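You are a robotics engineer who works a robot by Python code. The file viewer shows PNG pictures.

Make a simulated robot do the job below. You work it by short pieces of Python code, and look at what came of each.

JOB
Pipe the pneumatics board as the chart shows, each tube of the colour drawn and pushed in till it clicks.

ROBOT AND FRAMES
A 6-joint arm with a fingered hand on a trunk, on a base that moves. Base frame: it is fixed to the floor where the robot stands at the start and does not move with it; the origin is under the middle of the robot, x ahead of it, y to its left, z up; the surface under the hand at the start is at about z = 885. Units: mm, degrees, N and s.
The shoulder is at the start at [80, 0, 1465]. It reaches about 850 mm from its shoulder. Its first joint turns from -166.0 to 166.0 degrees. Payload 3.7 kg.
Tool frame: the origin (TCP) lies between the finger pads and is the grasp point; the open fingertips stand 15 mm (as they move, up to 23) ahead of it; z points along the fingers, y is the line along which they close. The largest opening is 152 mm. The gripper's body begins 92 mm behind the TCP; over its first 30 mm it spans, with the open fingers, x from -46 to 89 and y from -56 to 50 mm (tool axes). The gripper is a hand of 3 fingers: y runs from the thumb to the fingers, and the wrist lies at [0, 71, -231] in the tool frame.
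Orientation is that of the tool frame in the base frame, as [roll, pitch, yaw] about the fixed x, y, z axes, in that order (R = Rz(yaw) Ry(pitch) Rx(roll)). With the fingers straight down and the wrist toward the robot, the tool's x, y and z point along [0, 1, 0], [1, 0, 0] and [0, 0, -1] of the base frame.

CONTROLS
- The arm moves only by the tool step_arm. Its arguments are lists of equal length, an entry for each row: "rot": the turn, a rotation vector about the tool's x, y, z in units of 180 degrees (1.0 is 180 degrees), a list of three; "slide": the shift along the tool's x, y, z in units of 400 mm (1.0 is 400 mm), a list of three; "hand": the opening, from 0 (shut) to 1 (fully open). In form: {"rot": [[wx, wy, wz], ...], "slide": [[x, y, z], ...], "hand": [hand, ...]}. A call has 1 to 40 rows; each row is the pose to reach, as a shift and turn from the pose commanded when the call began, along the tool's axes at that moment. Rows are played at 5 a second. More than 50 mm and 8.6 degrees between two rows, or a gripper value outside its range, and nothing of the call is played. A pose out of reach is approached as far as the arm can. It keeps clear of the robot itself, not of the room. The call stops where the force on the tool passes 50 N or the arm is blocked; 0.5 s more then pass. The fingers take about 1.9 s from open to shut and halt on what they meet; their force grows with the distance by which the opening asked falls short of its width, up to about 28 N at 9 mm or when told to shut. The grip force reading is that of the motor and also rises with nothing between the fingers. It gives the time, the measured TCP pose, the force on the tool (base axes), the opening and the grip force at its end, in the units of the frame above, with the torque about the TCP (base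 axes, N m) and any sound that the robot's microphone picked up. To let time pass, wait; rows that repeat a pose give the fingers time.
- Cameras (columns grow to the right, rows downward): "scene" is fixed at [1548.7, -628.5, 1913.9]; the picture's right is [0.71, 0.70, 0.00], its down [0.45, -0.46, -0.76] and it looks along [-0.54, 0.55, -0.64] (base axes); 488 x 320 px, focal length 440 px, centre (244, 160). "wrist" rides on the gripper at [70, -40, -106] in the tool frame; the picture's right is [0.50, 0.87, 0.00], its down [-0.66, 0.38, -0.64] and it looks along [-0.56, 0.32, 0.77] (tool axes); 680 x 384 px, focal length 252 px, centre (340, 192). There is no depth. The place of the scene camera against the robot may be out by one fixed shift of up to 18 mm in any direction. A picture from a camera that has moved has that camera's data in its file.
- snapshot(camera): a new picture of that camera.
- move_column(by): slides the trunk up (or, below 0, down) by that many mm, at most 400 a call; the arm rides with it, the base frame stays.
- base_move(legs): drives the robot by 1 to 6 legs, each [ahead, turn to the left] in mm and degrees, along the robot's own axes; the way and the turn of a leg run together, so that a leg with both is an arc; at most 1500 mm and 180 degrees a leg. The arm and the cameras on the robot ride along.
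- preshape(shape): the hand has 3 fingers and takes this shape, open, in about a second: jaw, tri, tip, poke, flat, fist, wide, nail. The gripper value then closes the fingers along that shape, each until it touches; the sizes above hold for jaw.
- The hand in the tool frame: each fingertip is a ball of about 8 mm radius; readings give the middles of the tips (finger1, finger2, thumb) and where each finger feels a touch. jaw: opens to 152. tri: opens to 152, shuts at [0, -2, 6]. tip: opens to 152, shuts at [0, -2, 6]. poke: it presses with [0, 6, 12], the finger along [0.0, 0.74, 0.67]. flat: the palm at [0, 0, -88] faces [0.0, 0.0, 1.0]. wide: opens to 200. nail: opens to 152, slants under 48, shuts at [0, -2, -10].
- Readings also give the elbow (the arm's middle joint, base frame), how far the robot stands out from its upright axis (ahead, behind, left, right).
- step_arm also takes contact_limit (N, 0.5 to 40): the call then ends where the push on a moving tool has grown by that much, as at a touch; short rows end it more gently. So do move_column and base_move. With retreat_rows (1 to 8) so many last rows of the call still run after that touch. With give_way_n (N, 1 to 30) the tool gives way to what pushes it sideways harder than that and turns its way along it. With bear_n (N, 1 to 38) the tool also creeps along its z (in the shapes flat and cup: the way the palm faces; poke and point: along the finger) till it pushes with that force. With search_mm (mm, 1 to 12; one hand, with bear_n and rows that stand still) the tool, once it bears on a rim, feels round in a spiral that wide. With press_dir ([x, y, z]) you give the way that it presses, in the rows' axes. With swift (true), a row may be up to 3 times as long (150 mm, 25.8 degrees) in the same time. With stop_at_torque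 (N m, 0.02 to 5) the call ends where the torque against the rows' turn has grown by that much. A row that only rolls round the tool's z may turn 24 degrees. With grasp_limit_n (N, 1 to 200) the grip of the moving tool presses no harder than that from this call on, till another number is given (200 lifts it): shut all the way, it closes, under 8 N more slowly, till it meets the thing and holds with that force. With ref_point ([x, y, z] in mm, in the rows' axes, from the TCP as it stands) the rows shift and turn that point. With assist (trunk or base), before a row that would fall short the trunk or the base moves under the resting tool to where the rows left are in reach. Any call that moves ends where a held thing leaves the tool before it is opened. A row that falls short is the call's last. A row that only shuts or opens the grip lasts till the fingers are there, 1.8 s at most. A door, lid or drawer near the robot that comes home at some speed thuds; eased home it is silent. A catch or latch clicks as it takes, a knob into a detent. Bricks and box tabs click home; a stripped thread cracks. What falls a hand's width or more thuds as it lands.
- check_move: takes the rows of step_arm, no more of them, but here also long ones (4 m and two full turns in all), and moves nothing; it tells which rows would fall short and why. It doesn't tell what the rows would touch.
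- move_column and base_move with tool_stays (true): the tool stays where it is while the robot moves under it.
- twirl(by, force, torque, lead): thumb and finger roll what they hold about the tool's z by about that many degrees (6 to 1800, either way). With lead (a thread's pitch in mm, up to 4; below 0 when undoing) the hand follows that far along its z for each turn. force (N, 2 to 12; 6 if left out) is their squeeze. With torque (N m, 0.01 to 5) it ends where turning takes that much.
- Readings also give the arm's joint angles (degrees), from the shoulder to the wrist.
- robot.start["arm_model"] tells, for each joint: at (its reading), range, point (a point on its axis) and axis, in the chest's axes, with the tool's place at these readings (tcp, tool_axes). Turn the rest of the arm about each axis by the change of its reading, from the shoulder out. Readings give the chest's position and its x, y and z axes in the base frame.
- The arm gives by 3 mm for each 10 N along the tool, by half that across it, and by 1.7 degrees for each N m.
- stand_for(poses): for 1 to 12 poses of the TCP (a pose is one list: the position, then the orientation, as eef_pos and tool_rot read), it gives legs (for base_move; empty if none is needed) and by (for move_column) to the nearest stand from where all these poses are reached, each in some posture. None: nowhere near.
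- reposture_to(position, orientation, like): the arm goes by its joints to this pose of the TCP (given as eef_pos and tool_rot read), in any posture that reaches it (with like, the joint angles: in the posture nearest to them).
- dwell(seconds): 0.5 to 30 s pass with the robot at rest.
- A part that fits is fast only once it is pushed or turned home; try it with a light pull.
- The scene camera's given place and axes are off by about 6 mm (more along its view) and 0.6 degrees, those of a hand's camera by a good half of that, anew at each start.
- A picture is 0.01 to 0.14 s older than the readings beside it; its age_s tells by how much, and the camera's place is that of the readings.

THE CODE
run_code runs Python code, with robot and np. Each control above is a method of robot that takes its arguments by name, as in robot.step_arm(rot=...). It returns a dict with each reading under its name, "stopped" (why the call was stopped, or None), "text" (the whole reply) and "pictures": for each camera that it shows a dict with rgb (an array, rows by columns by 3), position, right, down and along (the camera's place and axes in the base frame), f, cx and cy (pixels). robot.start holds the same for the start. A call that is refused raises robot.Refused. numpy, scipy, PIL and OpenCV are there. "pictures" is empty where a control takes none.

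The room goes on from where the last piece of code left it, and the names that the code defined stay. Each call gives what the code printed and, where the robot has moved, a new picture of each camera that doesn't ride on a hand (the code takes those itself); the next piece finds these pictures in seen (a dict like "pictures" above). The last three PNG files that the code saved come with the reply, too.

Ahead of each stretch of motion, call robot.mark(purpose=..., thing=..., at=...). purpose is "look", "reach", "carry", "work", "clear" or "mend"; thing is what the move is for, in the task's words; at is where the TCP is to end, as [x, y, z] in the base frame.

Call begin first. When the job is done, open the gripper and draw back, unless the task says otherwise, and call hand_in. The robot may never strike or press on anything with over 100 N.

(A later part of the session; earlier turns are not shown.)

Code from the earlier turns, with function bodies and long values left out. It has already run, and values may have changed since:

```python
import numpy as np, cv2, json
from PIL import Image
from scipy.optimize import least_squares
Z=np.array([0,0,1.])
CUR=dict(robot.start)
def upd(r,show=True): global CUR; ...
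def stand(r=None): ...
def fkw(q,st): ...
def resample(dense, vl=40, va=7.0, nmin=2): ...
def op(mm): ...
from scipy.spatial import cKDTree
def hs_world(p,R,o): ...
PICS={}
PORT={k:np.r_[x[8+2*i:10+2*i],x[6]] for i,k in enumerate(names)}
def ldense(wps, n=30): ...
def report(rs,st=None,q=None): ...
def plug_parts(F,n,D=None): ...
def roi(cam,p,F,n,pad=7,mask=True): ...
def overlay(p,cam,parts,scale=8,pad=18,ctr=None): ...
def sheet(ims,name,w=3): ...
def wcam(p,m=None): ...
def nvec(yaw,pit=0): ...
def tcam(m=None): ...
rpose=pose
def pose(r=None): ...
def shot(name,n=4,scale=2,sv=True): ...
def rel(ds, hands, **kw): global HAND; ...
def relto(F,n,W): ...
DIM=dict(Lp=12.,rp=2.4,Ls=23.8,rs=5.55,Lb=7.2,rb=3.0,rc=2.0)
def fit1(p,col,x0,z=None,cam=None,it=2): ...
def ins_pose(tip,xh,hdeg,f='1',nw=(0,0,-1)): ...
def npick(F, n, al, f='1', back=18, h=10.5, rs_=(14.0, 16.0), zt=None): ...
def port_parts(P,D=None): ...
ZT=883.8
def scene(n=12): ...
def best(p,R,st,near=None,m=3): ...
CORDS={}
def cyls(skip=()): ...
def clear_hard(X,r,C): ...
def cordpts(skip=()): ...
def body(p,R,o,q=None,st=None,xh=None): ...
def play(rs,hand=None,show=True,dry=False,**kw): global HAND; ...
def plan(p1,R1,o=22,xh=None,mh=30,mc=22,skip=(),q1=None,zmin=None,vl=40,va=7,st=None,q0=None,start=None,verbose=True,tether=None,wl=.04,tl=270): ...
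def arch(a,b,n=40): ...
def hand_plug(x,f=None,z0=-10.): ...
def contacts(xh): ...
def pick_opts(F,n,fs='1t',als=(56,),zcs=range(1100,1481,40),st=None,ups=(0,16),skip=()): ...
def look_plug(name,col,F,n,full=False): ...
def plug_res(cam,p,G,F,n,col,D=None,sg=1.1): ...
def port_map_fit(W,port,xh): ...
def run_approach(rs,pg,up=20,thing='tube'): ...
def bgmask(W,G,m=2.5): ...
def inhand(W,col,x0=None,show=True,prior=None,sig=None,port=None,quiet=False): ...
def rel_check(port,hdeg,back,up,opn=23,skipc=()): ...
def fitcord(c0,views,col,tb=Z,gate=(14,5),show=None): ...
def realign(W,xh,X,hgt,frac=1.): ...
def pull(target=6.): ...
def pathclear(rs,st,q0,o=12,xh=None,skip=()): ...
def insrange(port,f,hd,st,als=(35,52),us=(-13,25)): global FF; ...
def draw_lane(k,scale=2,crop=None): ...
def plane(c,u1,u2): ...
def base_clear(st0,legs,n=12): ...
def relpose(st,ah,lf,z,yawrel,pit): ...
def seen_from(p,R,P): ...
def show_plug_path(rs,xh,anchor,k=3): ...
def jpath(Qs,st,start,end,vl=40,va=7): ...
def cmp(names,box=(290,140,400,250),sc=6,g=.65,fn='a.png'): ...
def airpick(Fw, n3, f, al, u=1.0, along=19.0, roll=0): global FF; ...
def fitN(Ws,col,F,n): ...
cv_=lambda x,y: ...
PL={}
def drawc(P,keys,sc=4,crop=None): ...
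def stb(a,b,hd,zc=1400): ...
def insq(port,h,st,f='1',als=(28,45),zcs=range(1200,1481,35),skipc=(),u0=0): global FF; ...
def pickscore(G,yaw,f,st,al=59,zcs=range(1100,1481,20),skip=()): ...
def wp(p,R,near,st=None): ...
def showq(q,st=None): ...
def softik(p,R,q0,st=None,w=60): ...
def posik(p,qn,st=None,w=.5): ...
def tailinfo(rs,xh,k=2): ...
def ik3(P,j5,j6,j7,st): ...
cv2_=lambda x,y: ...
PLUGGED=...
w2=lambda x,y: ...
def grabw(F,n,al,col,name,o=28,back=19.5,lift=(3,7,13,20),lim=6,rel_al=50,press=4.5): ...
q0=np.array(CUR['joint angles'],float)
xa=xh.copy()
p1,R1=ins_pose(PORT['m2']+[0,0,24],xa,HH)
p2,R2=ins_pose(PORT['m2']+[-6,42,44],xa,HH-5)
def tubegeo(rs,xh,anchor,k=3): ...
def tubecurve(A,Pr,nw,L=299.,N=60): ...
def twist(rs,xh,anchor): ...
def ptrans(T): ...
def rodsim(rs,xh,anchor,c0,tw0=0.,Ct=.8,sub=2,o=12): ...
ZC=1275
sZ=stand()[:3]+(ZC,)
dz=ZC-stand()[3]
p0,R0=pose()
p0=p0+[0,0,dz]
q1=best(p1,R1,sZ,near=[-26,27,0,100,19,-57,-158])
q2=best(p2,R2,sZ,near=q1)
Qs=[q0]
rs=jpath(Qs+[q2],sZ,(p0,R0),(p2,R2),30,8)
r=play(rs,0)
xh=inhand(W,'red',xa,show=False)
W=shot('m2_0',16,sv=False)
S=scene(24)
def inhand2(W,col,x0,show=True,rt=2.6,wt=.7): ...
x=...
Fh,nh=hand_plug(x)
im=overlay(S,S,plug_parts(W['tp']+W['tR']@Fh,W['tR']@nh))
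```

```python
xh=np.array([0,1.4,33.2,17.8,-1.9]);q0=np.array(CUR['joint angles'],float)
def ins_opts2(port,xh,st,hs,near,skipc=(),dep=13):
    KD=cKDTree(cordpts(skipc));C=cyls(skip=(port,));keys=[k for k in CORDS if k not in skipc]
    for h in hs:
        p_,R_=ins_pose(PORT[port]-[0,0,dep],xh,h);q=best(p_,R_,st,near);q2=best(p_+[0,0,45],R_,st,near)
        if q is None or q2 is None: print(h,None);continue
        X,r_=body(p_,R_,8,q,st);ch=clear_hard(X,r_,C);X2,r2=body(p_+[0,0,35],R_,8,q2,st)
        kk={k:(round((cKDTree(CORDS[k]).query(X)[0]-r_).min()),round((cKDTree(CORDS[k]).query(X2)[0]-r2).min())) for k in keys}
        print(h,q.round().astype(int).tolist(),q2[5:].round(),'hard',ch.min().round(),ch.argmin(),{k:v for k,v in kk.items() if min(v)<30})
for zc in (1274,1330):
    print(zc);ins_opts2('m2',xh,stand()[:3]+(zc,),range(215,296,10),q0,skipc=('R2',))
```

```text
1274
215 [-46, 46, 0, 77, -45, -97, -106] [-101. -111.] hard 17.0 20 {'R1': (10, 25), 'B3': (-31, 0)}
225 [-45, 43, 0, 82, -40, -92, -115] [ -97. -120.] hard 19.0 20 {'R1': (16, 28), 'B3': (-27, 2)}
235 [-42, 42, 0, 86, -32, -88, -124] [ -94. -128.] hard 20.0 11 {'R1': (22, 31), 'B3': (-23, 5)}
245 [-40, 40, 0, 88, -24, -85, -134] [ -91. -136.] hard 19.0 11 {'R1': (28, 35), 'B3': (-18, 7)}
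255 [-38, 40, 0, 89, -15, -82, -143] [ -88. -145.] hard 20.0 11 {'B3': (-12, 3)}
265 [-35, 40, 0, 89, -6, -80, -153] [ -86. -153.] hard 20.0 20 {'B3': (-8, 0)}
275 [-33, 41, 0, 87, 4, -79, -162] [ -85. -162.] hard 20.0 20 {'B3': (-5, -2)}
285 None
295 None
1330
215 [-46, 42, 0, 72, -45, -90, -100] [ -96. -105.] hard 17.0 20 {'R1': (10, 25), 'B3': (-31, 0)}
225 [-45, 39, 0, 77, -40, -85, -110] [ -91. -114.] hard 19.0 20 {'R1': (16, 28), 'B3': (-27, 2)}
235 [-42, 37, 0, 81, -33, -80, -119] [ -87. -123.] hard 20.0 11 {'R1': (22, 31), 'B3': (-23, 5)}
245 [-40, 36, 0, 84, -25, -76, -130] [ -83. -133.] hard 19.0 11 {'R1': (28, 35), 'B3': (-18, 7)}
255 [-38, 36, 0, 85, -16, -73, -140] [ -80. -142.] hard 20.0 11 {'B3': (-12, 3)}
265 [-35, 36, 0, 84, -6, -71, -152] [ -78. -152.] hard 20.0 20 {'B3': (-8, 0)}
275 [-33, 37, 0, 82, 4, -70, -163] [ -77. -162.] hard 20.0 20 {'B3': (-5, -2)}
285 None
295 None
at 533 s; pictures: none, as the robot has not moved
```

```python
HH=269
def tip_path(xh,wps,vl=10,va=4,start=None):
    Fh,nh=hand_plug(xh);t=Fh+nh*DIM['Lp'];P=[start or pose()]+list(wps)
    D=ldense([(p+R@t,R) for p,R in P]);return resample([(p-R@t,R) for p,R in D],vl,va)
p1,R1=ins_pose(PORT['m2']+[0,0,22],xh,HH)
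rs=tip_path(xh,[(p1,R1)],12,4.5);pathclear(rs,stand(),q0,8,xh,skip=('R2',))
r=play(rs,0)
def align_view2(name,port,col,xh,full=False):
    W=shot(name,12,sv=False);cam=wcam(W);xh=inhand2(W,col,xh,show=False);contacts(xh)
    X,uv,rr=port_map_fit(W,port,xh);Fh,nh=hand_plug(xh);Fw=W['tp']+W['tR']@Fh;nw=W['tR']@nh;tip=Fw+nw*DIM['Lp']
    print(' port',X.round(1),round(rr,2),'map',PORT[port].round(1),'tip-port',(tip-X).round(1),'n',nw.round(3),'eef-cam',(np.array(CUR['eef_pos'])-W['tp']).round(1))
    im=overlay(W,cam,list(port_parts(X))+list(plug_parts(Fw,nw)),pad=6)
    if full: im=np.hstack([im,cv2.resize(W['rgb'],(850,480),interpolation=cv2.INTER_CUBIC)])
    Image.fromarray(im).save('a.png');return W,xh,X,tip-X
W,xh,X,d=align_view2('m2_a','m2','red',xh,full=True)
```

```text
hard [43, 39, 35, 32, 29, 26, 24, 22, 21]
 cord [17, 9, 0, -7, -7, -4, -3, -2, -1]
 J4 90.0 110.0 J6 -85.0 -65.0 J7 -157.0 -153.0 err 0.0 rows 9
rows 9 err 0.0 margin 15.0 J4min 90.0 |J6|min 65.0 dq 4 elbow z 983 chart 198 qend [ -34.   44.    0.   90.   -2.  -85. -157.]
t 535.2 p [917.7, 34.9, 999.1] rot [-172.4, 16.3, 113.7] F [-0.2, 0.6, -0.3] op 4.2 gf 9.1 stop None
   q [-34.7, 44.5, 0.0, 89.0, -2.2, -83.9, -156.4] base [1422.7, 450.0, -173.4] zc 1273.7 tips [[5.4, 2.8, -13.1], [-9.6, 4.8, -10.0], [-0.5, -10.6, -9.7]] {'touch': [None, [-4.6, 1.9, -7.0], [-3.1, -4.5, -7.0]], "joints allow a turn about the tool's z of": [80.0, -10.0], 'stops so far': 1}
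in hand [ 0.1  1.4 32.9 18.1 -2.5] tip [ 8.1  2.5 32.2] 25.0
 tips(along,lat,up) [[-31.8, -0.3, 12.0], [-33.0, 8.9, -0.4], [-31.8, -9.0, -0.3]] touch [None, [-29.0, 4.0, 1.4], [-29.3, -2.3, -0.4]]
 port [917.2  32.9 942.5] 0.15 map [916.6  32.7 942.6] tip-port [-0.6  0.3 23.1] n [-0.013  0.006 -1.   ] eef-cam [-0.  -0.1  0.3]
at 535 s; pictures: scene, a.png
```

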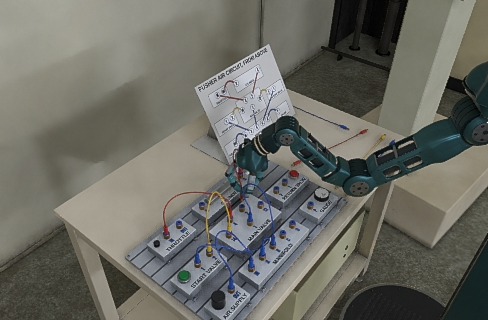

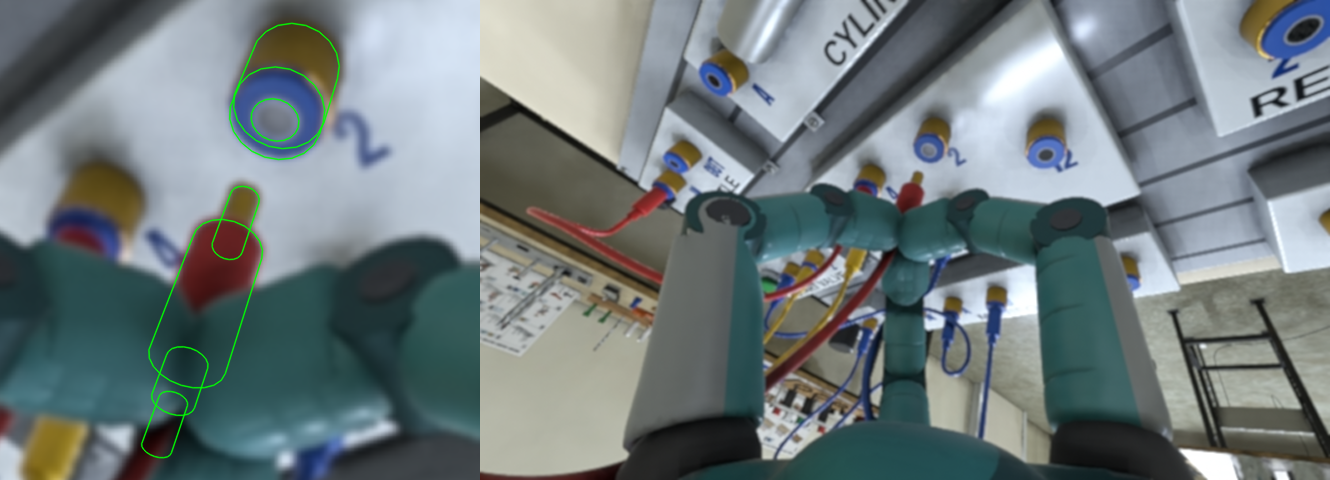

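```python
realign(W,xh,X,6,.5)
W,xh,X2,d=align_view2('m2_b','m2','red',xh)
```

```text
rows 4 err 0.0 margin 16.0 J4min 90.0 |J6|min 82.0 dq 1 elbow z 1044 chart 208 qend [ -34.   42.    0.   90.   -2.  -82. -156.]
t 536.4 p [916.6, 33.2, 981.0] rot [-172.7, 16.8, 113.6] F [-0.1, 2.0, -0.5] op 4.1 gf 8.5 stop None
   q [-34.5, 42.7, 0.0, 88.2, -1.7, -81.4, -156.1] base [1422.7, 450.0, -173.4] zc 1273.7 tips [[5.4, 2.8, -13.1], [-9.6, 4.8, -10.0], [-0.5, -10.6, -9.7]] {'touch': [None, [-4.3, 1.5, -6.9], [-2.0, -4.7, -7.4]], "joints allow a turn about the tool's z of": [80.0, -10.0], 'stops so far': 1}
in hand [ 0.   2.1 32.  17.8 -3.3] tip [ 8.5  2.  31.2] 6.3
 tips(along,lat,up) [[-30.9, -0.2, 11.3], [-32.2, 8.9, -1.0], [-30.8, -8.9, -1.0]] touch [None, [-28.0, 3.7, 0.8], [-28.4, -2.9, -0.1]]
 port [915.4  31.8 942.4] 0.36 map [916.6  32.7 942.6] tip-port [-0.3  0.6  5.8] n [-0.019 -0.005 -1.   ] eef-cam [ 0.1 -0.8  0.5]
at 536 s; pictures: scene, a.png
```

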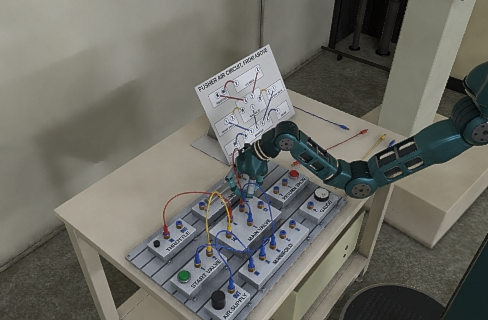

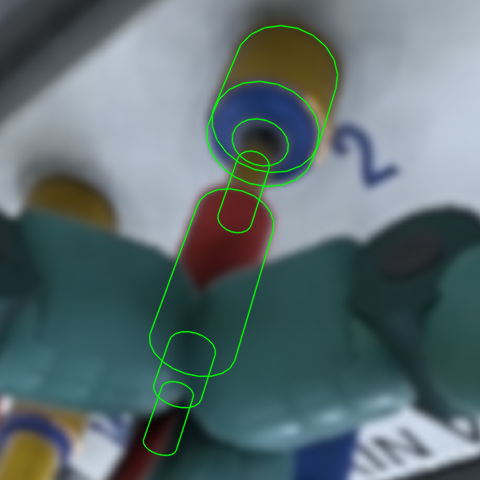

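```python
robot.mark(purpose='work',thing='tube end into main valve port 2',at=(pose()[0]-[0,0,18]).tolist())
z0=pose()[0][2];dd=np.array([.2,.5,5.5])
zs=np.arange(2.5,17,2.);r=rel([[-dd[0],-dd[1],-z] for z in zs],[0]*len(zs),contact_limit=4)
print('depth',z0-pose()[0][2]-dd[2],z0-rpose(CUR)[0][2]-dd[2])
W,x_,X3,d=align_view2('m2_c','m2','red',xh)
```

```text
t 538.3 p [916.1, 33.7, 971.7] rot [-172.7, 16.7, 113.7] F [0.7, -0.3, -2.6] op 3.2 gf 12.9 stop stopped in row 7: the force on the tool changed by as much as was asked; the commanded pose now lies on the row's line, as far along as the tool got
   q [-34.5, 42.0, 0.0, 87.5, -1.7, -80.0, -156.1] base [1422.7, 450.0, -173.4] zc 1273.6 tips [[5.4, 2.8, -13.1], [-9.6, 4.8, -10.0], [-0.5, -10.6, -9.7]] {'touch': [None, [-5.3, 1.1, -5.2], [-2.3, -5.7, -5.7]], "joints allow a turn about the tool's z of": [90.0, -10.0], 'stops so far': 1, 'stopped in row 7': "the force on the tool changed by as much as was asked; the commanded pose now lies on the row's line, as far along as the tool got"}
depth 4.015330550953422 3.3351710316293293
in hand [ 0.2  0.9 30.7 22.  -4.2] tip [ 9.9  2.4 29.2] 6.1
 tips(along,lat,up) [[-28.7, -0.4, 12.4], [-31.0, 8.7, 0.1], [-29.3, -9.1, 0.1]] touch [None, [-25.4, 3.8, 0.0], [-25.7, -3.7, -0.5]]
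 port [917.3  33.1 942.2] 0.31 map [916.6  32.7 942.6] tip-port [-0.8  1.7 -2.1] n [-0.027  0.073 -0.997] eef-cam [-2.  -0.6  0.7]
at 538 s; pictures: scene, a.png
```

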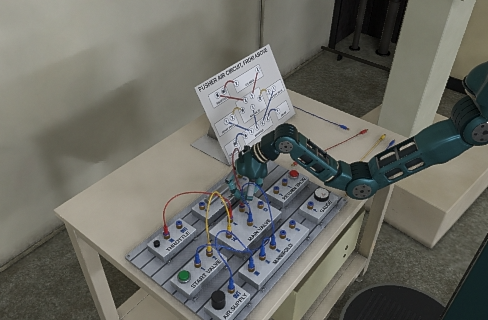

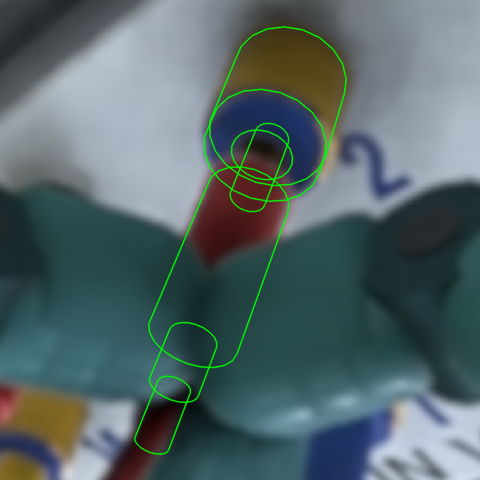

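```python
zs=np.arange(2,17,2.);r=rel([[0,0,-z] for z in zs],[0]*len(zs),contact_limit=24,grasp_limit_n=20)
print('depth',z0-pose()[0][2]-dd[2],r.get('heard'))
W=shot('m2_d',8,sv=False);Image.fromarray(cv2.resize(W['rgb'][90:240,270:420],None,fx=5,fy=5,interpolation=cv2.INTER_CUBIC)).save('a.png')
```

```text
t 540.2 p [916.2, 33.5, 965.1] rot [-172.0, 17.0, 113.7] F [-0.1, -0.3, 10.5] op 3.1 gf 20.2 stop None
   q [-34.4, 40.9, 0.0, 87.2, -1.6, -78.0, -155.9] base [1422.7, 450.0, -173.4] zc 1273.5 tips [[5.4, 2.8, -13.1], [-9.6, 4.8, -10.0], [-0.3, -10.0, -9.9]] {'touch': [[-0.8, -0.6, -6.2], [-5.0, 0.6, -4.8], [-2.3, -5.6, -4.9]], "joints allow a turn about the tool's z of": [90.0, -10.0], 'heard': 'snap', 'stops so far': 1}
depth 10.897179160869882 snap
at 540 s; pictures: scene, a.png
```

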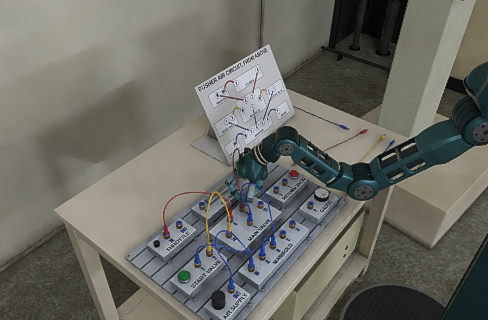

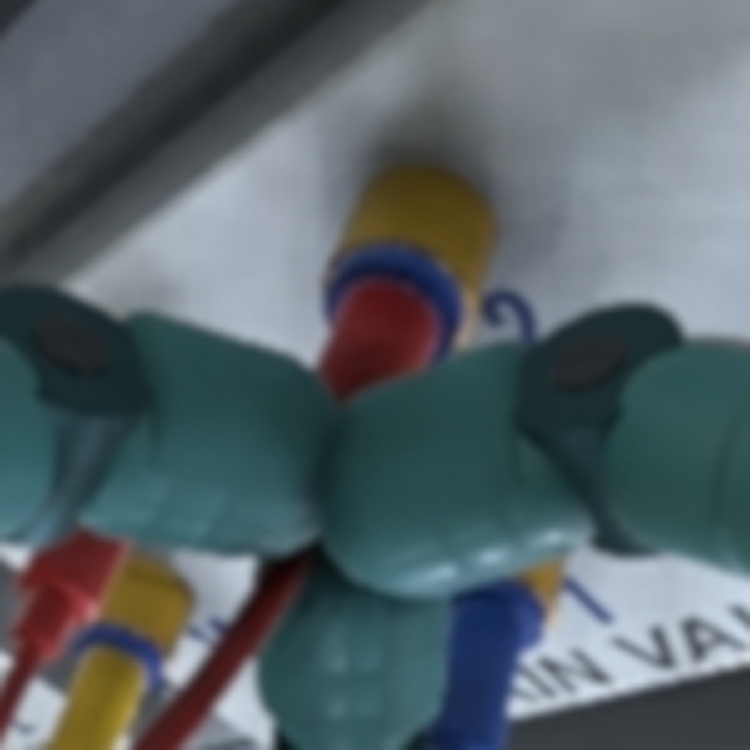

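```python
print(pull(5.))
for bk,up in [((0,0,6,18,34,54,76),(0,2,4,8,14,22,32))]:
    print(rel_check('m2',HH,bk,up,opn=22,skipc=('R2',)))
```

```text
t 541.1 p [917.0, 34.6, 965.0] rot [-172.6, 16.8, 113.5] F [-1.1, 1.2, 0.7] op 2.0 gf 14.0 stop None
   q [-34.5, 41.3, 0.0, 87.2, -1.8, -78.8, -156.0] base [1422.7, 450.0, -173.4] zc 1273.8 tips [[5.6, 3.4, -11.6], [-9.2, 5.5, -8.9], [-0.3, -10.0, -9.9]] {'touch': [[-1.0, 0.4, -5.3], [-4.6, 1.1, -4.6], [-2.4, -4.6, -5.4]], "joints allow a turn about the tool's z of": [90.0, -10.0], 'stops so far': 1}
t 542.2 p [916.3, 33.7, 967.4] rot [-172.8, 16.6, 113.5] F [1.1, 1.4, -6.5] op 0.1 gf 20.1 stop None
   q [-34.5, 41.5, 0.0, 87.4, -1.8, -79.4, -156.0] base [1422.7, 450.0, -173.4] zc 1273.2 tips [[5.1, 2.2, -10.4], [-9.2, 5.5, -8.9], [0.0, -10.2, -8.3]] {'mean force': [0.36, 1.66, -6.17], 'touch': [[0.1, 0.7, -3.4], [-5.2, 1.3, -3.1], [-1.6, -5.4, -4.1]], "joints allow a turn about the tool's z of": [90.0, -10.0], 'stops so far': 1}
  pull holds 6.17 N
True
[(0, 0, 17, 20, -6, 21), (0, 2, 17, 20, -3, 27), (6, 4, 20, 20, -4, 21), (18, 8, 28, 20, -9, 26), (34, 14, 38, 9, 0, 25), (54, 22, 47, 11, 14, 24), (76, 32, 51, 11, 29, 23)]
rows 7 err 0.0 margin 11.0 J4min 88.0 |J6|min 80.0 dq 4 elbow z 1026 chart 199 qend [ -26.   38.    0.  103.    4.  -92. -161.]
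17
at 542 s; pictures: scene
```

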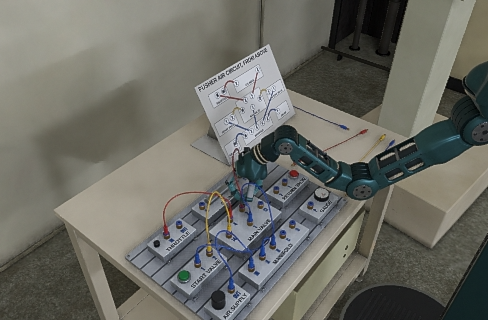

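```python
ds=[(0,0,-1.5),(0,0,0),(0,7,2),(2,20,6),(7,40,12),(18,64,21),(34,90,32)]
p0,R0=pose();rs=[(p0+d_,R0) for d_ in np.array(ds,float)];pathclear(rs,stand(),CUR['joint angles'],22,skip=('R2',));assert report(rs)
robot.mark(purpose='clear',thing='red tube',at=rs[-1][0].tolist())
r=rel(ds,[op(15)]+[op(22)]*6);PLUGGED|={'m2'};CORDS['R2']=arch('cyB','m2')
W=shot('m2_e',8,sv=False);Image.fromarray(drawc(W,['B3','R2','R1'],2)).save('a.png')
S=scene(12);Image.fromarray(drawc(S,['B3','R2'],5,(170,110,360,270))).save('b.png')
```

```text
hard [16, 17, 20, 28, 36, 43, 52]
 cord [-5, -4, -4, -8, 6, 25, 47]
 J4 88.0 113.0 J6 -97.0 -80.0 J7 -160.0 -156.0 err 0.0 rows 7
rows 7 err 0.0 margin 12.0 J4min 88.0 |J6|min 80.0 dq 8 elbow z 1010 chart 200 qend [ -27.   34.    0.  113.    3.  -97. -160.]
t 544.2 p [949.5, 122.7, 1001.6] rot [-172.6, 16.6, 113.5] F [1.1, 0.2, -0.7] op 22.7 gf 0.0 stop None
   q [-27.7, 34.7, 0.0, 111.8, 3.4, -96.9, -160.3] base [1422.7, 450.0, -173.4] zc 1274.4 tips [[17.6, 9.9, -9.8], [-16.9, 10.6, -9.7], [0.0, -19.3, -9.6]] {"joints allow a turn about the tool's z of": [50.0, -10.0], 'stops so far': 1}
at 544 s; pictures: scene, a.png, b.png
```

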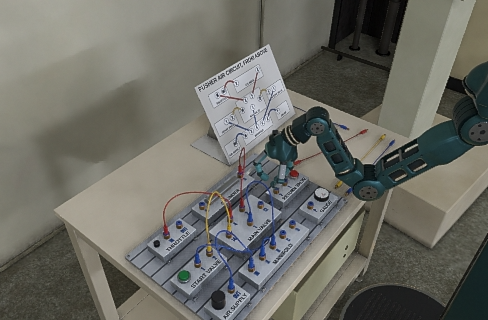

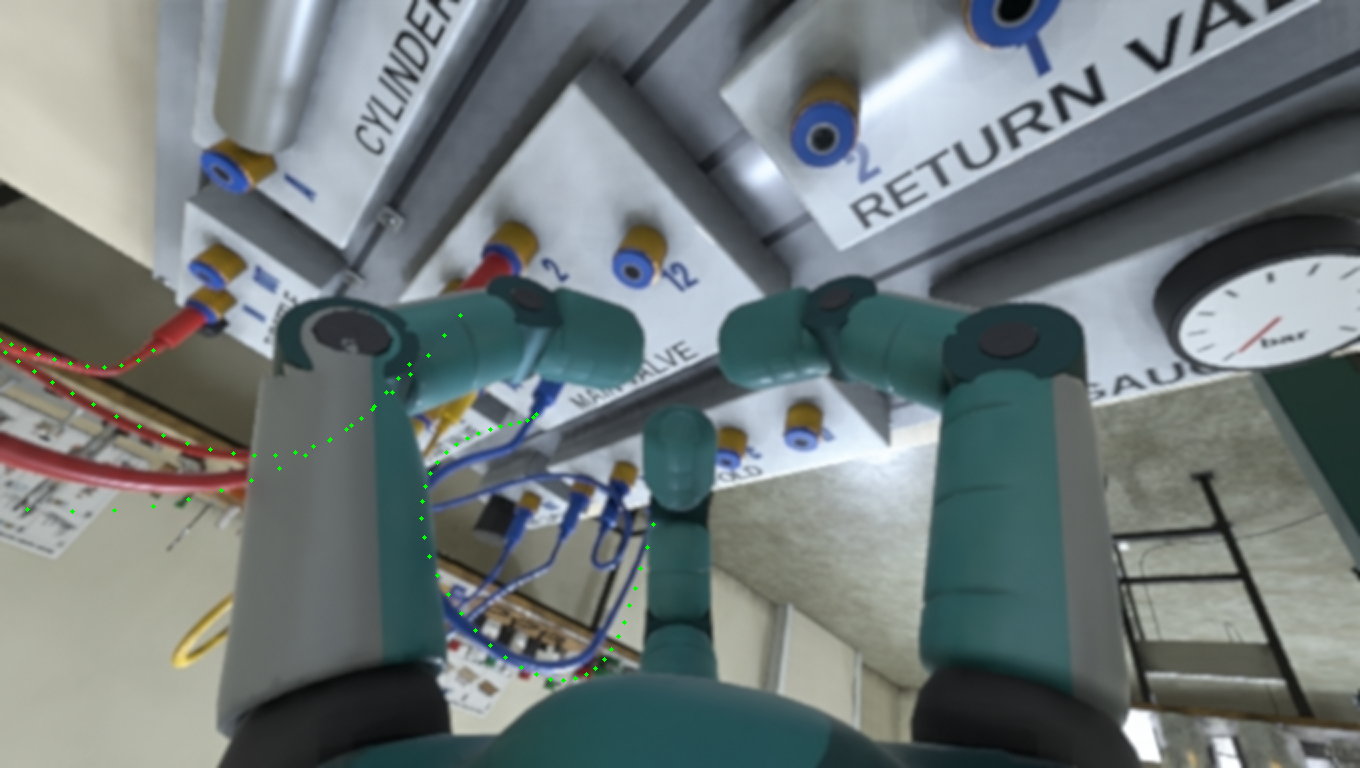

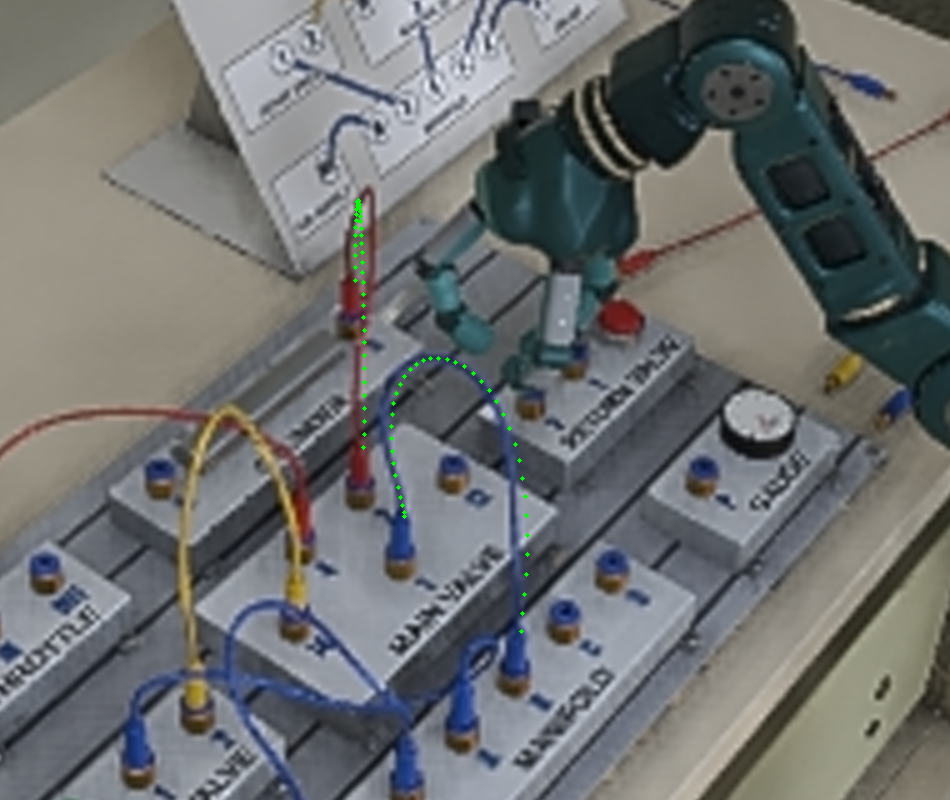

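```python
CORDS['R2']=fitcord(CORDS['R2'],[W,S],'red');CORDS['B3']=fitcord(CORDS['B3'],[W,S],'blue');print(CORDS['R2'][::5].round().tolist(),CORDS['B3'][::5].round().tolist())
Image.fromarray(np.vstack([cv2.resize(drawc(S,['B3','R2'],5,(190,130,320,240)),(680,575)),drawc(W,['B3','R2'],1)])).save('a.png')
st=stand()
for port in ('re2','re1','gP'):
    for f in '1t':
        print(port,f,[(h,insq(port,h,st,f,als=(32,48),zcs=range(1160,1481,20))) for h in (300,315,330,345)])
for h in range(195,271,15): print('m12',h,insq('m12',h,st,als=(32,48)))
```

```text
[[806.0, 136.0, 974.0], [809.0, 141.0, 1014.0], [821.0, 140.0, 1049.0], [840.0, 125.0, 1071.0], [863.0, 98.0, 1077.0], [886.0, 68.0, 1068.0], [904.0, 45.0, 1044.0], [914.0, 34.0, 1008.0]] [[972.0, 10.0, 974.0], [962.0, 12.0, 1005.0], [946.0, 21.0, 1023.0], [941.0, 36.0, 1043.0], [954.0, 48.0, 1061.0], [986.0, 48.0, 1069.0], [1027.0, 31.0, 1057.0], [1064.0, 5.0, 1019.0]]
re2 1 [(300, (37, 1400, [[2, 1], [51, 64]])), (315, (33, 1320, [[12, 1], [20, 32]])), (330, (13, 1280, [[13, 1], [-7, -2]])), (345, None)]
re2 t [(300, (21, 1460, [[2, 1], [66, 67]])), (315, (15, 1420, [[12, 1], [52, 57]])), (330, (10, 1380, [[13, 1], [36, 35]])), (345, (3, 1340, [[16, 3], [21, 14]]))]
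re1 1 [(300, (39, 1400, [[-2, -5], [80, 82]])), (315, (28, 1360, [[8, 1], [66, 77]])), (330, (7, 1320, [[13, 1], [35, 44]])), (345, None)]
re1 t [(300, (24, 1480, [[-2, -5], [80, 82]])), (315, (19, 1440, [[8, 1], [81, 80]])), (330, (12, 1400, [[13, 1], [71, 74]])), (345, (6, 1360, [[16, 3], [55, 52]]))]
gP 1 [(300, (47, 1480, [[-3, -8], [124, 133]])), (315, (45, 1460, [[8, 1], [116, 122]])), (330, (25, 1460, [[14, 1], [100, 106]])), (345, (6, 1440, [[16, 4], [84, 97]]))]
gP t [(300, None), (315, (7, 1480, [[8, 1], [116, 123]])), (330, (13, 1480, [[14, 1], [112, 115]])), (345, (18, 1480, [[16, 4], [110, 106]]))]
m12 195 (41, 1410, [[12, 1], [9, 15]])
m12 210 (62, 1410, [[12, 1], [18, 27]])
m12 225 (75, 1375, [[12, 1], [29, 36]])
m12 240 (80, 1340, [[14, 1], [40, 44]])
m12 255 (45, 1340, [[16, 3], [43, 46]])
m12 270 (17, 1235, [[6, -6], [34, 38]])
at 544 s; pictures: a.png
```

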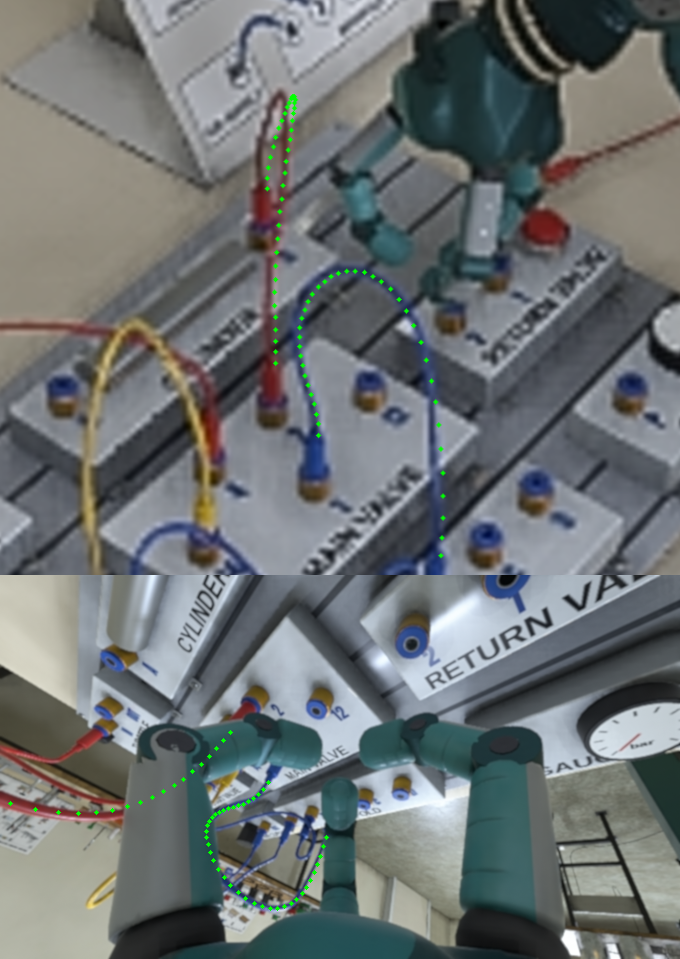

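```python
FF='1';F=np.r_[PL['Y2f'][:2],889.3]+[1,-3,0];n=nvec(PL['Y2f'][2])
pick_opts(F,n,'1',als=(59,),zcs=range(1280,1441,40))
print(insrange('re2','1',313,st,als=(32,48)))
ZC=1340;sZ=st[:3]+(ZC,);p0,R0=pose();q0=np.array(CUR['joint angles'],float);pS=p0+[0,0,ZC-st[3]]
pg,Rg=npick(F,n,59,'1',rs_=(14,14),back=19.5)
q1=best(pg+[0,0,24],Rg,sZ,near=[40,40,0,100,40,-80,100])
rs=plan(pg+[0,0,24],Rg,q1=q1,st=sZ,start=(pS,R0),mh=45,mc=35,vl=48,va=8.3);pathclear(rs,sZ,q0,22);report(rs,sZ)
```

```text
1 59 1280 [42, 12, 0, 120, 17, -101, 105] fing -0.0 body 58.0 arm 90.0 cord 464.0
1 59 1320 [42, 9, 0, 115, 17, -93, 103] fing -0.0 body 58.0 arm 121.0 cord 462.0
1 59 1360 [42, 6, 0, 109, 17, -85, 100] fing -0.0 body 58.0 arm 145.0 cord 463.0
1 59 1400 [42, 5, 0, 102, 18, -77, 98] fing -0.0 body 58.0 arm 165.0 cord 461.0
1 59 1440 [42, 4, 0, 94, 18, -69, 95] fing -0.0 body 58.0 arm 175.0 cord 463.0
[(1200, 163), (1400, 131)]
cost 20.2 q1 [ 42.   9.   0. 116.  17. -94. 103.] rows 41
 p [[950, 119, 1068], [934, 190, 1029], [910, 248, 1017], [883, 317, 1015], [867, 402, 1012], [875, 495, 1000], [906, 583, 978], [955, 656, 947], [1008, 710, 913]]
 hard [111, 85, 71, 60, 77, 81, 74, 68, 62, 53, 38, 23] cord [37, 72, 100, 125, 179, 209, 257, 296, 319, 367, 440, 462] tether 0
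 hard [109, 105, 96, 88, 83, 79, 76, 73, 67, 62, 60, 60, 63, 68, 74, 78, 84, 84, 82, 79, 77, 75, 73, 71, 69, 68, 66, 65, 63, 61, 59, 56, 52, 48, 44, 40, 36, 32, 28, 25, 24]
 cord [41, 45, 55, 68, 83, 97, 100, 103, 106, 111, 118, 128, 140, 154, 171, 185, 191, 200, 210, 223, 238, 252, 267, 284, 295, 298, 303, 310, 319, 330, 343, 358, 375, 393, 414, 435, 456, 458, 460, 462, 463]
 J4 113.0 126.0 J6 -107.0 -94.0 J7 -157.0 103.0 err 0.0 rows 41
rows 41 err 0.0 margin 8.0 J4min 113.0 |J6|min 94.0 dq 7 elbow z 1004 chart 209 qend [ 42.   9.   0. 116.  17. -94. 103.]
at 544 s; pictures: none, as the robot has not moved
```

```python
q1=best(pg+[0,0,22],Rg,stand(),near=[40,40,0,100,40,-80,100])
rs=plan(pg+[0,0,22],Rg,q1=q1,mh=42,mc=35,vl=48,va=8.3);Q=pathclear(rs,stand(),q0,22);assert report(rs)
print(min(fkw(q,stand())[2][2,2] for q in Q))
```

```text
cost 21.0 q1 [  42.   15.    0.  123.   18. -107.  107.] rows 41
 p [[950, 119, 1003], [939, 187, 992], [919, 243, 1003], [894, 312, 1021], [877, 399, 1029], [880, 496, 1019], [908, 589, 990], [956, 662, 949], [1008, 710, 911]]
 hard [54, 42, 44, 47, 57, 69, 78, 75, 67, 57, 38, 21] cord [28, 77, 111, 130, 179, 210, 259, 298, 322, 371, 442, 464] tether 0
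 hard [51, 47, 45, 42, 41, 41, 42, 44, 44, 45, 47, 49, 51, 54, 58, 61, 64, 68, 71, 74, 76, 79, 81, 79, 77, 75, 72, 70, 67, 65, 62, 60, 55, 50, 45, 40, 35, 30, 26, 23, 22]
 cord [40, 52, 63, 76, 91, 107, 112, 115, 117, 121, 127, 136, 148, 162, 178, 190, 197, 205, 216, 229, 244, 260, 275, 292, 298, 302, 307, 314, 323, 335, 348, 363, 379, 398, 418, 439, 456, 459, 462, 464, 464]
 J4 114.0 138.0 J6 -110.0 -98.0 J7 -157.0 107.0 err 0.0 rows 41
rows 41 err 0.0 margin 5.0 J4min 114.0 |J6|min 98.0 dq 7 elbow z 942 chart 210 qend [  42.   15.    0.  123.   18. -107.  107.]
942.0314645084518
at 544 s; pictures: none, as the robot has not moved
```

```python
rs=plan(pg+[0,0,22],Rg,q1=q1,mh=42,mc=35,vl=49,va=8.5,verbose=False);print(len(rs))
run_approach(rs,pg,22,'yellow tube')
W,F,n=look_plug('Y2a','yel',F,n,full=True)
```

```text
40
rows 40 err 0.0 margin 5.0 J4min 114.0 |J6|min 98.0 dq 7 elbow z 942 chart 210 qend [  42.   15.    0.  123.   18. -107.  107.]
t 552.7 p [1006.3, 710.6, 915.5] rot [163.0, -26.8, 131.8] F [-0.2, 0.1, -0.4] op 22.7 gf 0.0 stop None
   q [41.0, 16.1, 0.0, 122.8, 17.3, -107.1, 107.8] base [1422.7, 450.0, -173.4] zc 1273.7 tips [[17.6, 9.9, -9.8], [-16.9, 10.6, -9.7], [0.0, -19.3, -9.6]] {"joints allow a turn about the tool's z of": [70.0, -10.0], 'stops so far': 1}
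 plug [1008.3  717.9   95.3]
tips (along,left,up) [[4.9, 3.8, 44.1], [-19.6, -15.1, 28.7], [-21.1, 19.2, 28.5]]
at 553 s; pictures: scene, a.png
```

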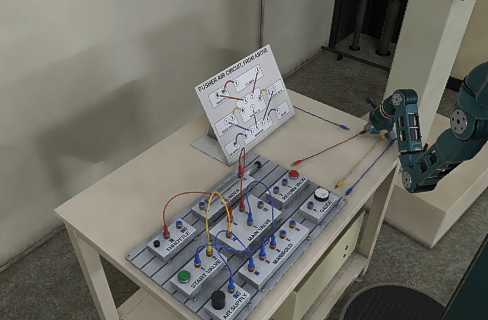

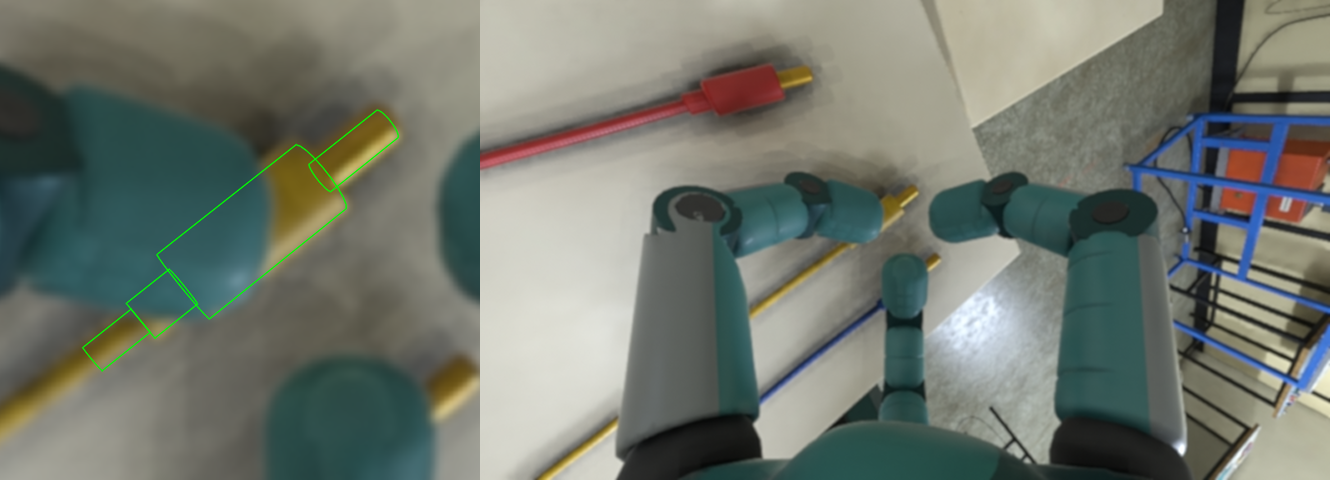

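```python
xb=fit1(W,'blue',PL['B4f']+[1,-3,0]);print(xb)
Fb=np.r_[PL['B4f'][:2]+[1.5,-3.5],889.3];nb=nvec(95)
ss=np.arange(-12,90,2.);Pb=Fb-np.outer(ss,nb);rb=np.where(ss<0,2.4,np.where(ss<=22,5.55,np.where(ss<=31,3,2)));Pb[:,2]-=np.clip((ss-31)/20,0,3)
for al in (59,62,65):
  for o in (22,12):
    p_,R_=npick(F,n,al,'1',rs_=(14,14),back=19);X,r_=hs_world(p_,R_,o);D=np.linalg.norm(X[:,None]-Pb,axis=2)-r_[:,None]-rb
    i,j=np.unravel_index(D.argmin(),D.shape);print(al,o,D.min().round(1),i,ss[j],(X[i]-F).round(),r_[i],'low',(X[:27,2]-r_[:27]-ZT).round(1)[18:27])
```

```text
[1052.37433181  713.44956231   94.09882017]
59 22 -5.6 20 22.0 [ 39. -31.   4.] 9.5 low [ 1.7  0.9  0.   6.1 12.2 18.3 29.2 40.2 51.1]
59 12 -2.0 20 22.0 [ 34. -29.   5.] 9.5 low [ 3.   2.2  1.3  7.2 13.1 19.1 29.8 40.6 51.3]
62 22 -5.2 20 22.0 [ 39. -31.   5.] 9.5 low [ 1.8  1.3  0.8  7.3 13.8 20.3 31.4 42.5 53.7]
62 12 -1.7 20 22.0 [ 34. -29.   6.] 9.5 low [ 3.   2.5  2.   8.3 14.7 21.  31.9 42.9 53.8]
65 22 -4.8 20 22.0 [ 39. -31.   6.] 9.5 low [ 1.9  1.8  1.6  8.5 15.4 22.2 33.5 44.8 56. ]
65 12 -1.4 20 22.0 [ 34. -29.   7.] 9.5 low [ 3.   2.8  2.7  9.4 16.1 22.9 34.  45.1 56.2]
at 553 s; pictures: none, as the robot has not moved
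```

```python
Fs=F+np.cross(Z,n)*3.0
xh=grabw(Fs,n,60,'yel','Y2g',o=22,back=18.5)
```

```text
rows 9 err 0.0 margin 9.0 J4min 119.0 |J6|min 101.0 dq 1 elbow z 950 chart 283 qend [  42.   13.    0.  119.   17. -101.  108.]
tips (along,left,up) [[6.0, 0.8, 20.0], [-19.5, -17.1, 5.1], [-19.7, 17.2, 4.8]]
touch [None, [-32.8, -36.1, -4.1], None]
  stopped in row 8:  [-0.6, 0.3, 0.3] [-0.58748866  0.84366554  1.55842978]
t 556.1 p [1006.1, 711.8, 889.6] rot [163.6, -25.4, 129.1] F [2.1, -1.3, 8.3] op 12.7 gf 5.6 stop None
   q [40.8, 14.3, 0.0, 119.3, 16.4, -102.4, 108.8] base [1422.7, 450.0, -173.4] zc 1273.9 tips [[11.4, 6.7, -11.3], [-13.0, 6.9, -10.9], [0.5, -14.6, -9.9]] {'mean force': [1.85, -0.55, 8.13], 'touch': [[7.0, 2.4, -3.4], [-36.0, 16.1, -7.4], [-4.2, -8.7, -6.0]], "joints allow a turn about the tool's z of": [60.0, -20.0], 'stops so far': 1}
tips (along,left,up) [[-1.9, 0.3, 17.5], [-19.9, -12.2, 6.7], [-18.6, 13.2, 6.2]]
touch [[-3.1, 1.7, 7.7], [-31.4, -31.7, -3.9], [-17.6, 5.7, 2.3]]
t 557.3 p [1006.3, 709.7, 905.5] rot [163.9, -25.7, 129.2] F [0.6, 0.8, 0.1] op 12.1 gf 4.3 stop None
   q [40.9, 15.8, 0.0, 121.4, 16.8, -105.6, 109.7] base [1422.7, 450.0, -173.4] zc 1273.1 tips [[10.4, 6.2, -10.5], [-12.8, 7.0, -9.8], [0.5, -14.6, -9.9]] {'touch': [[5.6, 3.1, -4.5], [-10.0, -0.8, -4.5], [-5.0, -9.6, -6.0]], "joints allow a turn about the tool's z of": [60.0, -10.0], 'stops so far': 1}
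in hand [-0.3 -3.7 14.8 54.7  1.2] tip [10.9  6.6  8.5]
 tips(along,lat,up) [[0.5, 0.2, 15.2], [-14.9, 12.8, 3.2], [-14.9, -12.6, 3.7]] touch [[-0.7, -0.1, 7.0], [-13.2, 4.6, -2.0], [-14.4, -5.5, -0.8]]
at 557 s; pictures: scene, a.png
```

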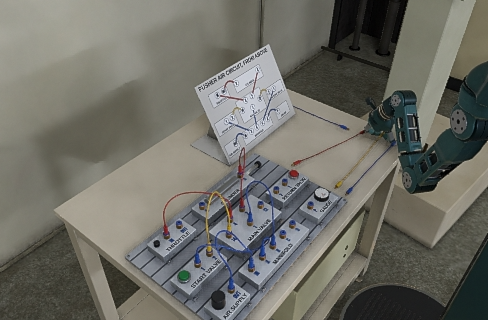

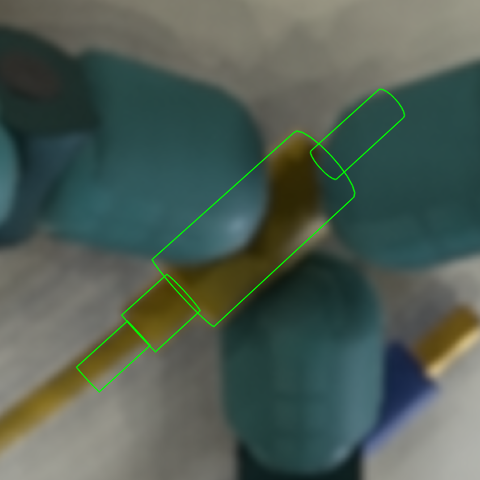

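```python
r=rel([[0,0,3],[0,0,6],[0,0,9],[0,0,12]],[0]*4,grasp_limit_n=13)
W=shot('Y2gd',8,sv=False);xh=inhand(W,'yel',xh);contacts(xh)
```

```text
t 558.6 p [1006.3, 710.1, 917.8] rot [163.8, -25.7, 129.3] F [-0.4, -0.1, -0.1] op 11.5 gf 9.0 stop None
   q [40.9, 17.2, 0.0, 122.5, 17.0, -108.1, 110.5] base [1422.7, 450.0, -173.4] zc 1273.1 tips [[10.4, 6.2, -10.5], [-12.8, 7.0, -9.8], [0.5, -14.6, -9.9]] {'touch': [[6.1, 2.6, -4.3], [-10.1, -0.3, -3.6], [-4.4, -9.0, -4.9]], "joints allow a turn about the tool's z of": [60.0, -10.0], 'stops so far': 1}
in hand [-0.2 -3.6 14.4 55.2  0.6] tip [10.9  6.4  8.1]
 tips(along,lat,up) [[1.0, 0.2, 15.0], [-14.6, 12.7, 3.2], [-14.4, -12.7, 3.6]] touch [[-0.0, -0.7, 6.7], [-12.3, 5.0, -2.7], [-12.6, -5.4, -1.3]]
at 559 s; pictures: scene, a.png
```

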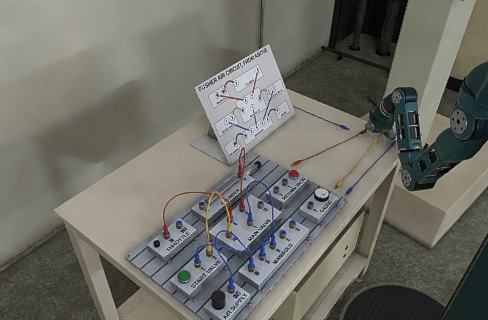

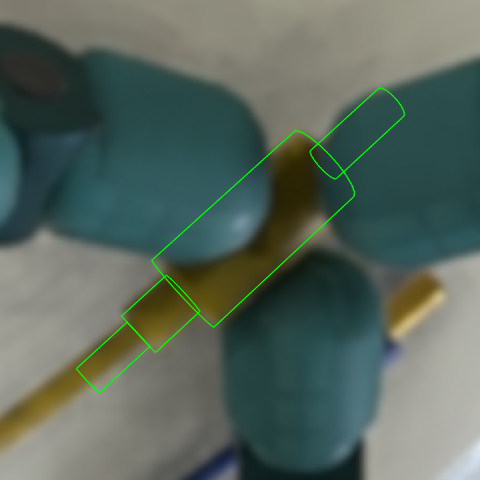

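```python
ims=[]
for k in ('Y2ga','Y2gb'):
    w=PICS[k];x=fit1(w,'yel',[F[0],F[1],95.3]);print(k,x.round(1),F.round(1))
    ims.append(overlay(w,wcam(w),plug_parts(F,n)))
Image.fromarray(np.hstack(ims)).save('a.png')
for k in ('R2ga',):
    w=PICS[k];print(k,fit1(w,'red',[725,705,98]))
```

```text
Y2ga [1006.6  718.    96.1] [1008.3  717.9  889.3]
Y2gb [1006.7  713.2   95.9] [1008.3  717.9  889.3]
R2ga [723.07086033 703.99917714  98.25735044]
at 559 s; pictures: a.png
```

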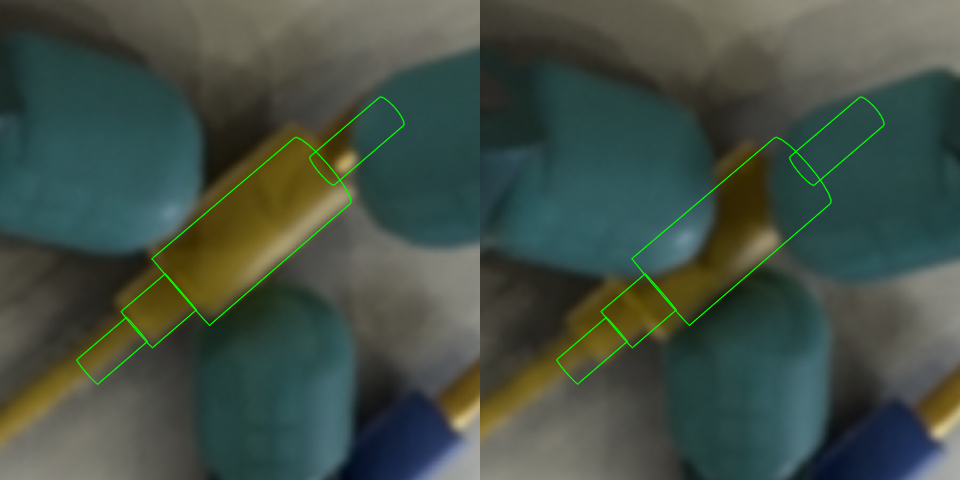

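```python
p1,R1=npick(Fs,n,60,'1',rs_=(14,14),back=18.5,h=10.5)
robot.mark(purpose='mend',thing='yellow tube end',at=p1.tolist())
r=play([(p1+[0,0,z],R1) for z in (18,9,4,2.5)],0,show=False)
r=rel([[0,0,0],[0,0,0]],[op(17),op(22)])
W,F,n=look_plug('Y2b','yel',np.array([1006.5,713,889.3]),n)
```

```text
rows 4 err 0.0 margin 9.0 J4min 120.0 |J6|min 103.0 dq 2 elbow z 951 chart 284 qend [  42.   14.    0.  120.   17. -103.  109.]
t 561.0 p [1008.1, 709.5, 891.5] rot [163.8, -25.7, 129.3] F [0.1, -0.4, 0.3] op 20.1 gf 0.1 stop None
   q [40.9, 14.2, 0.0, 120.1, 16.6, -102.8, 108.8] base [1422.7, 450.0, -173.4] zc 1273.1 tips [[16.0, 9.2, -9.9], [-15.5, 9.8, -10.4], [-0.6, -19.4, -10.1]] {'mean force': [0.22, 0.07, 0.11], "joints allow a turn about the tool's z of": [60.0, -20.0], 'stops so far': 1}
 plug [1007.2  713.8   95.2]
tips (along,left,up) [[8.1, 0.5, 19.1], [-15.4, -15.8, 6.0], [-16.9, 16.9, 4.9]]
at 561 s; pictures: scene, a.png
```

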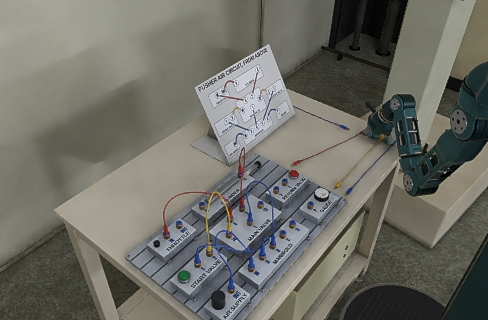

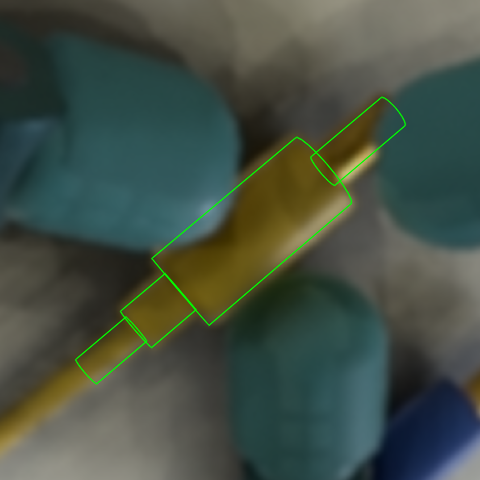

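```python
def grabw(F,n,al,col,name,o=22,back=20,lift=(3,7,13,20),lim=6,rel_al=50,press=4.5,zs=(16,12,7,4,2,0,-2,-4,-6)):
    p1,R1=npick(F,n,al,FF,rs_=(14,14),back=back,h=10.5)
    r=play([(p1+[0,0,z],R1) for z in zs],op(o),contact_limit=5,show=False)
    W=shot(name+'a',2,sv=False);relto(F,n,W);print(' ',r['stopped'] and r['stopped'][:18],r['ft_force'],pose()[0]-p1)
    assert r['stopped'],'no touch'
    r=rel([[0,0,-press/2],[0,0,-press],[0,0,-press],[0,0,-press]],[op(min(o,24)),0,0,0],grasp_limit_n=6)
    W=shot(name+'b',2,sv=False);relto(F,n,W)
    robot.mark(purpose='carry',thing=col+' tube end',at=(p1+[0,0,lift[-1]]).tolist())
    r=rel([[0,0,z] for z in lift],[0]*len(lift),grasp_limit_n=lim)
    W=shot(name+'c',8,sv=False);xh=inhand(W,col,[0,-3,18.5,rel_al,0]);contacts(xh)
    return xh
xh=grabw(F+np.cross(Z,n)*1.,n,59,'yel','Y2h',back=20,zs=(4,2,0,-2,-4,-6))
```

```text
rows 6 err 0.0 margin 12.0 J4min 120.0 |J6|min 101.0 dq 0 elbow z 947 chart 283 qend [  41.   12.    0.  120.   15. -101.  108.]
tips (along,left,up) [[1.7, 0.5, 20.2], [-21.6, -15.8, 6.7], [-23.0, 17.0, 5.6]]
touch [None, [-34.6, -35.7, -4.6], None]
  stopped in row 5:  [-1.5, 0.2, 2.0] [-0.50127949 -0.17946066  2.19432576]
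t 563.8 p [1007.4, 703.2, 889.6] rot [163.1, -26.6, 129.5] F [2.2, 0.8, 10.3] op 12.8 gf 6.0 stop None
   q [39.5, 13.0, 0.0, 120.9, 15.0, -101.7, 109.0] base [1422.7, 450.0, -173.4] zc 1272.9 tips [[10.8, 5.9, -11.6], [-13.3, 7.4, -11.2], [0.2, -13.6, -9.6]] {'mean force': [1.89, -0.74, 10.5], 'touch': [[3.7, 3.3, -4.6], [-36.1, 16.0, -8.5], [-4.9, -9.1, -4.8]], "joints allow a turn about the tool's z of": [60.0, -20.0], 'stops so far': 1}
tips (along,left,up) [[-5.2, -0.3, 16.9], [-22.2, -13.7, 6.2], [-20.4, 11.2, 5.4]]
touch [[-7.9, -1.6, 7.0], [-33.9, -32.6, -4.1], [-19.8, 4.8, 0.2]]
t 565.1 p [1006.7, 704.3, 906.3] rot [163.3, -26.7, 129.4] F [0.2, 0.3, -0.7] op 12.2 gf 3.9 stop None
   q [39.5, 14.7, 0.0, 122.9, 15.4, -105.1, 110.0] base [1422.6, 450.0, -173.4] zc 1273.3 tips [[10.2, 6.7, -11.0], [-12.1, 7.3, -11.4], [0.6, -14.4, -11.7]] {'touch': [[5.1, 1.5, -3.7], [-10.7, 0.2, -5.1], [-4.8, -8.5, -5.7]], "joints allow a turn about the tool's z of": [60.0, -10.0], 'stops so far': 1}
in hand [-0.3 -3.2 21.2 48.5 -1.1] tip [14.1  7.1 14.4]
 tips(along,lat,up) [[-7.5, 1.2, 16.7], [-22.2, 12.6, 4.4], [-21.8, -12.5, 4.7]] touch [[-7.9, -0.7, 6.5], [-19.7, 5.8, -1.9], [-19.3, -4.7, -1.0]]
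at 565 s; pictures: scene, a.png
```

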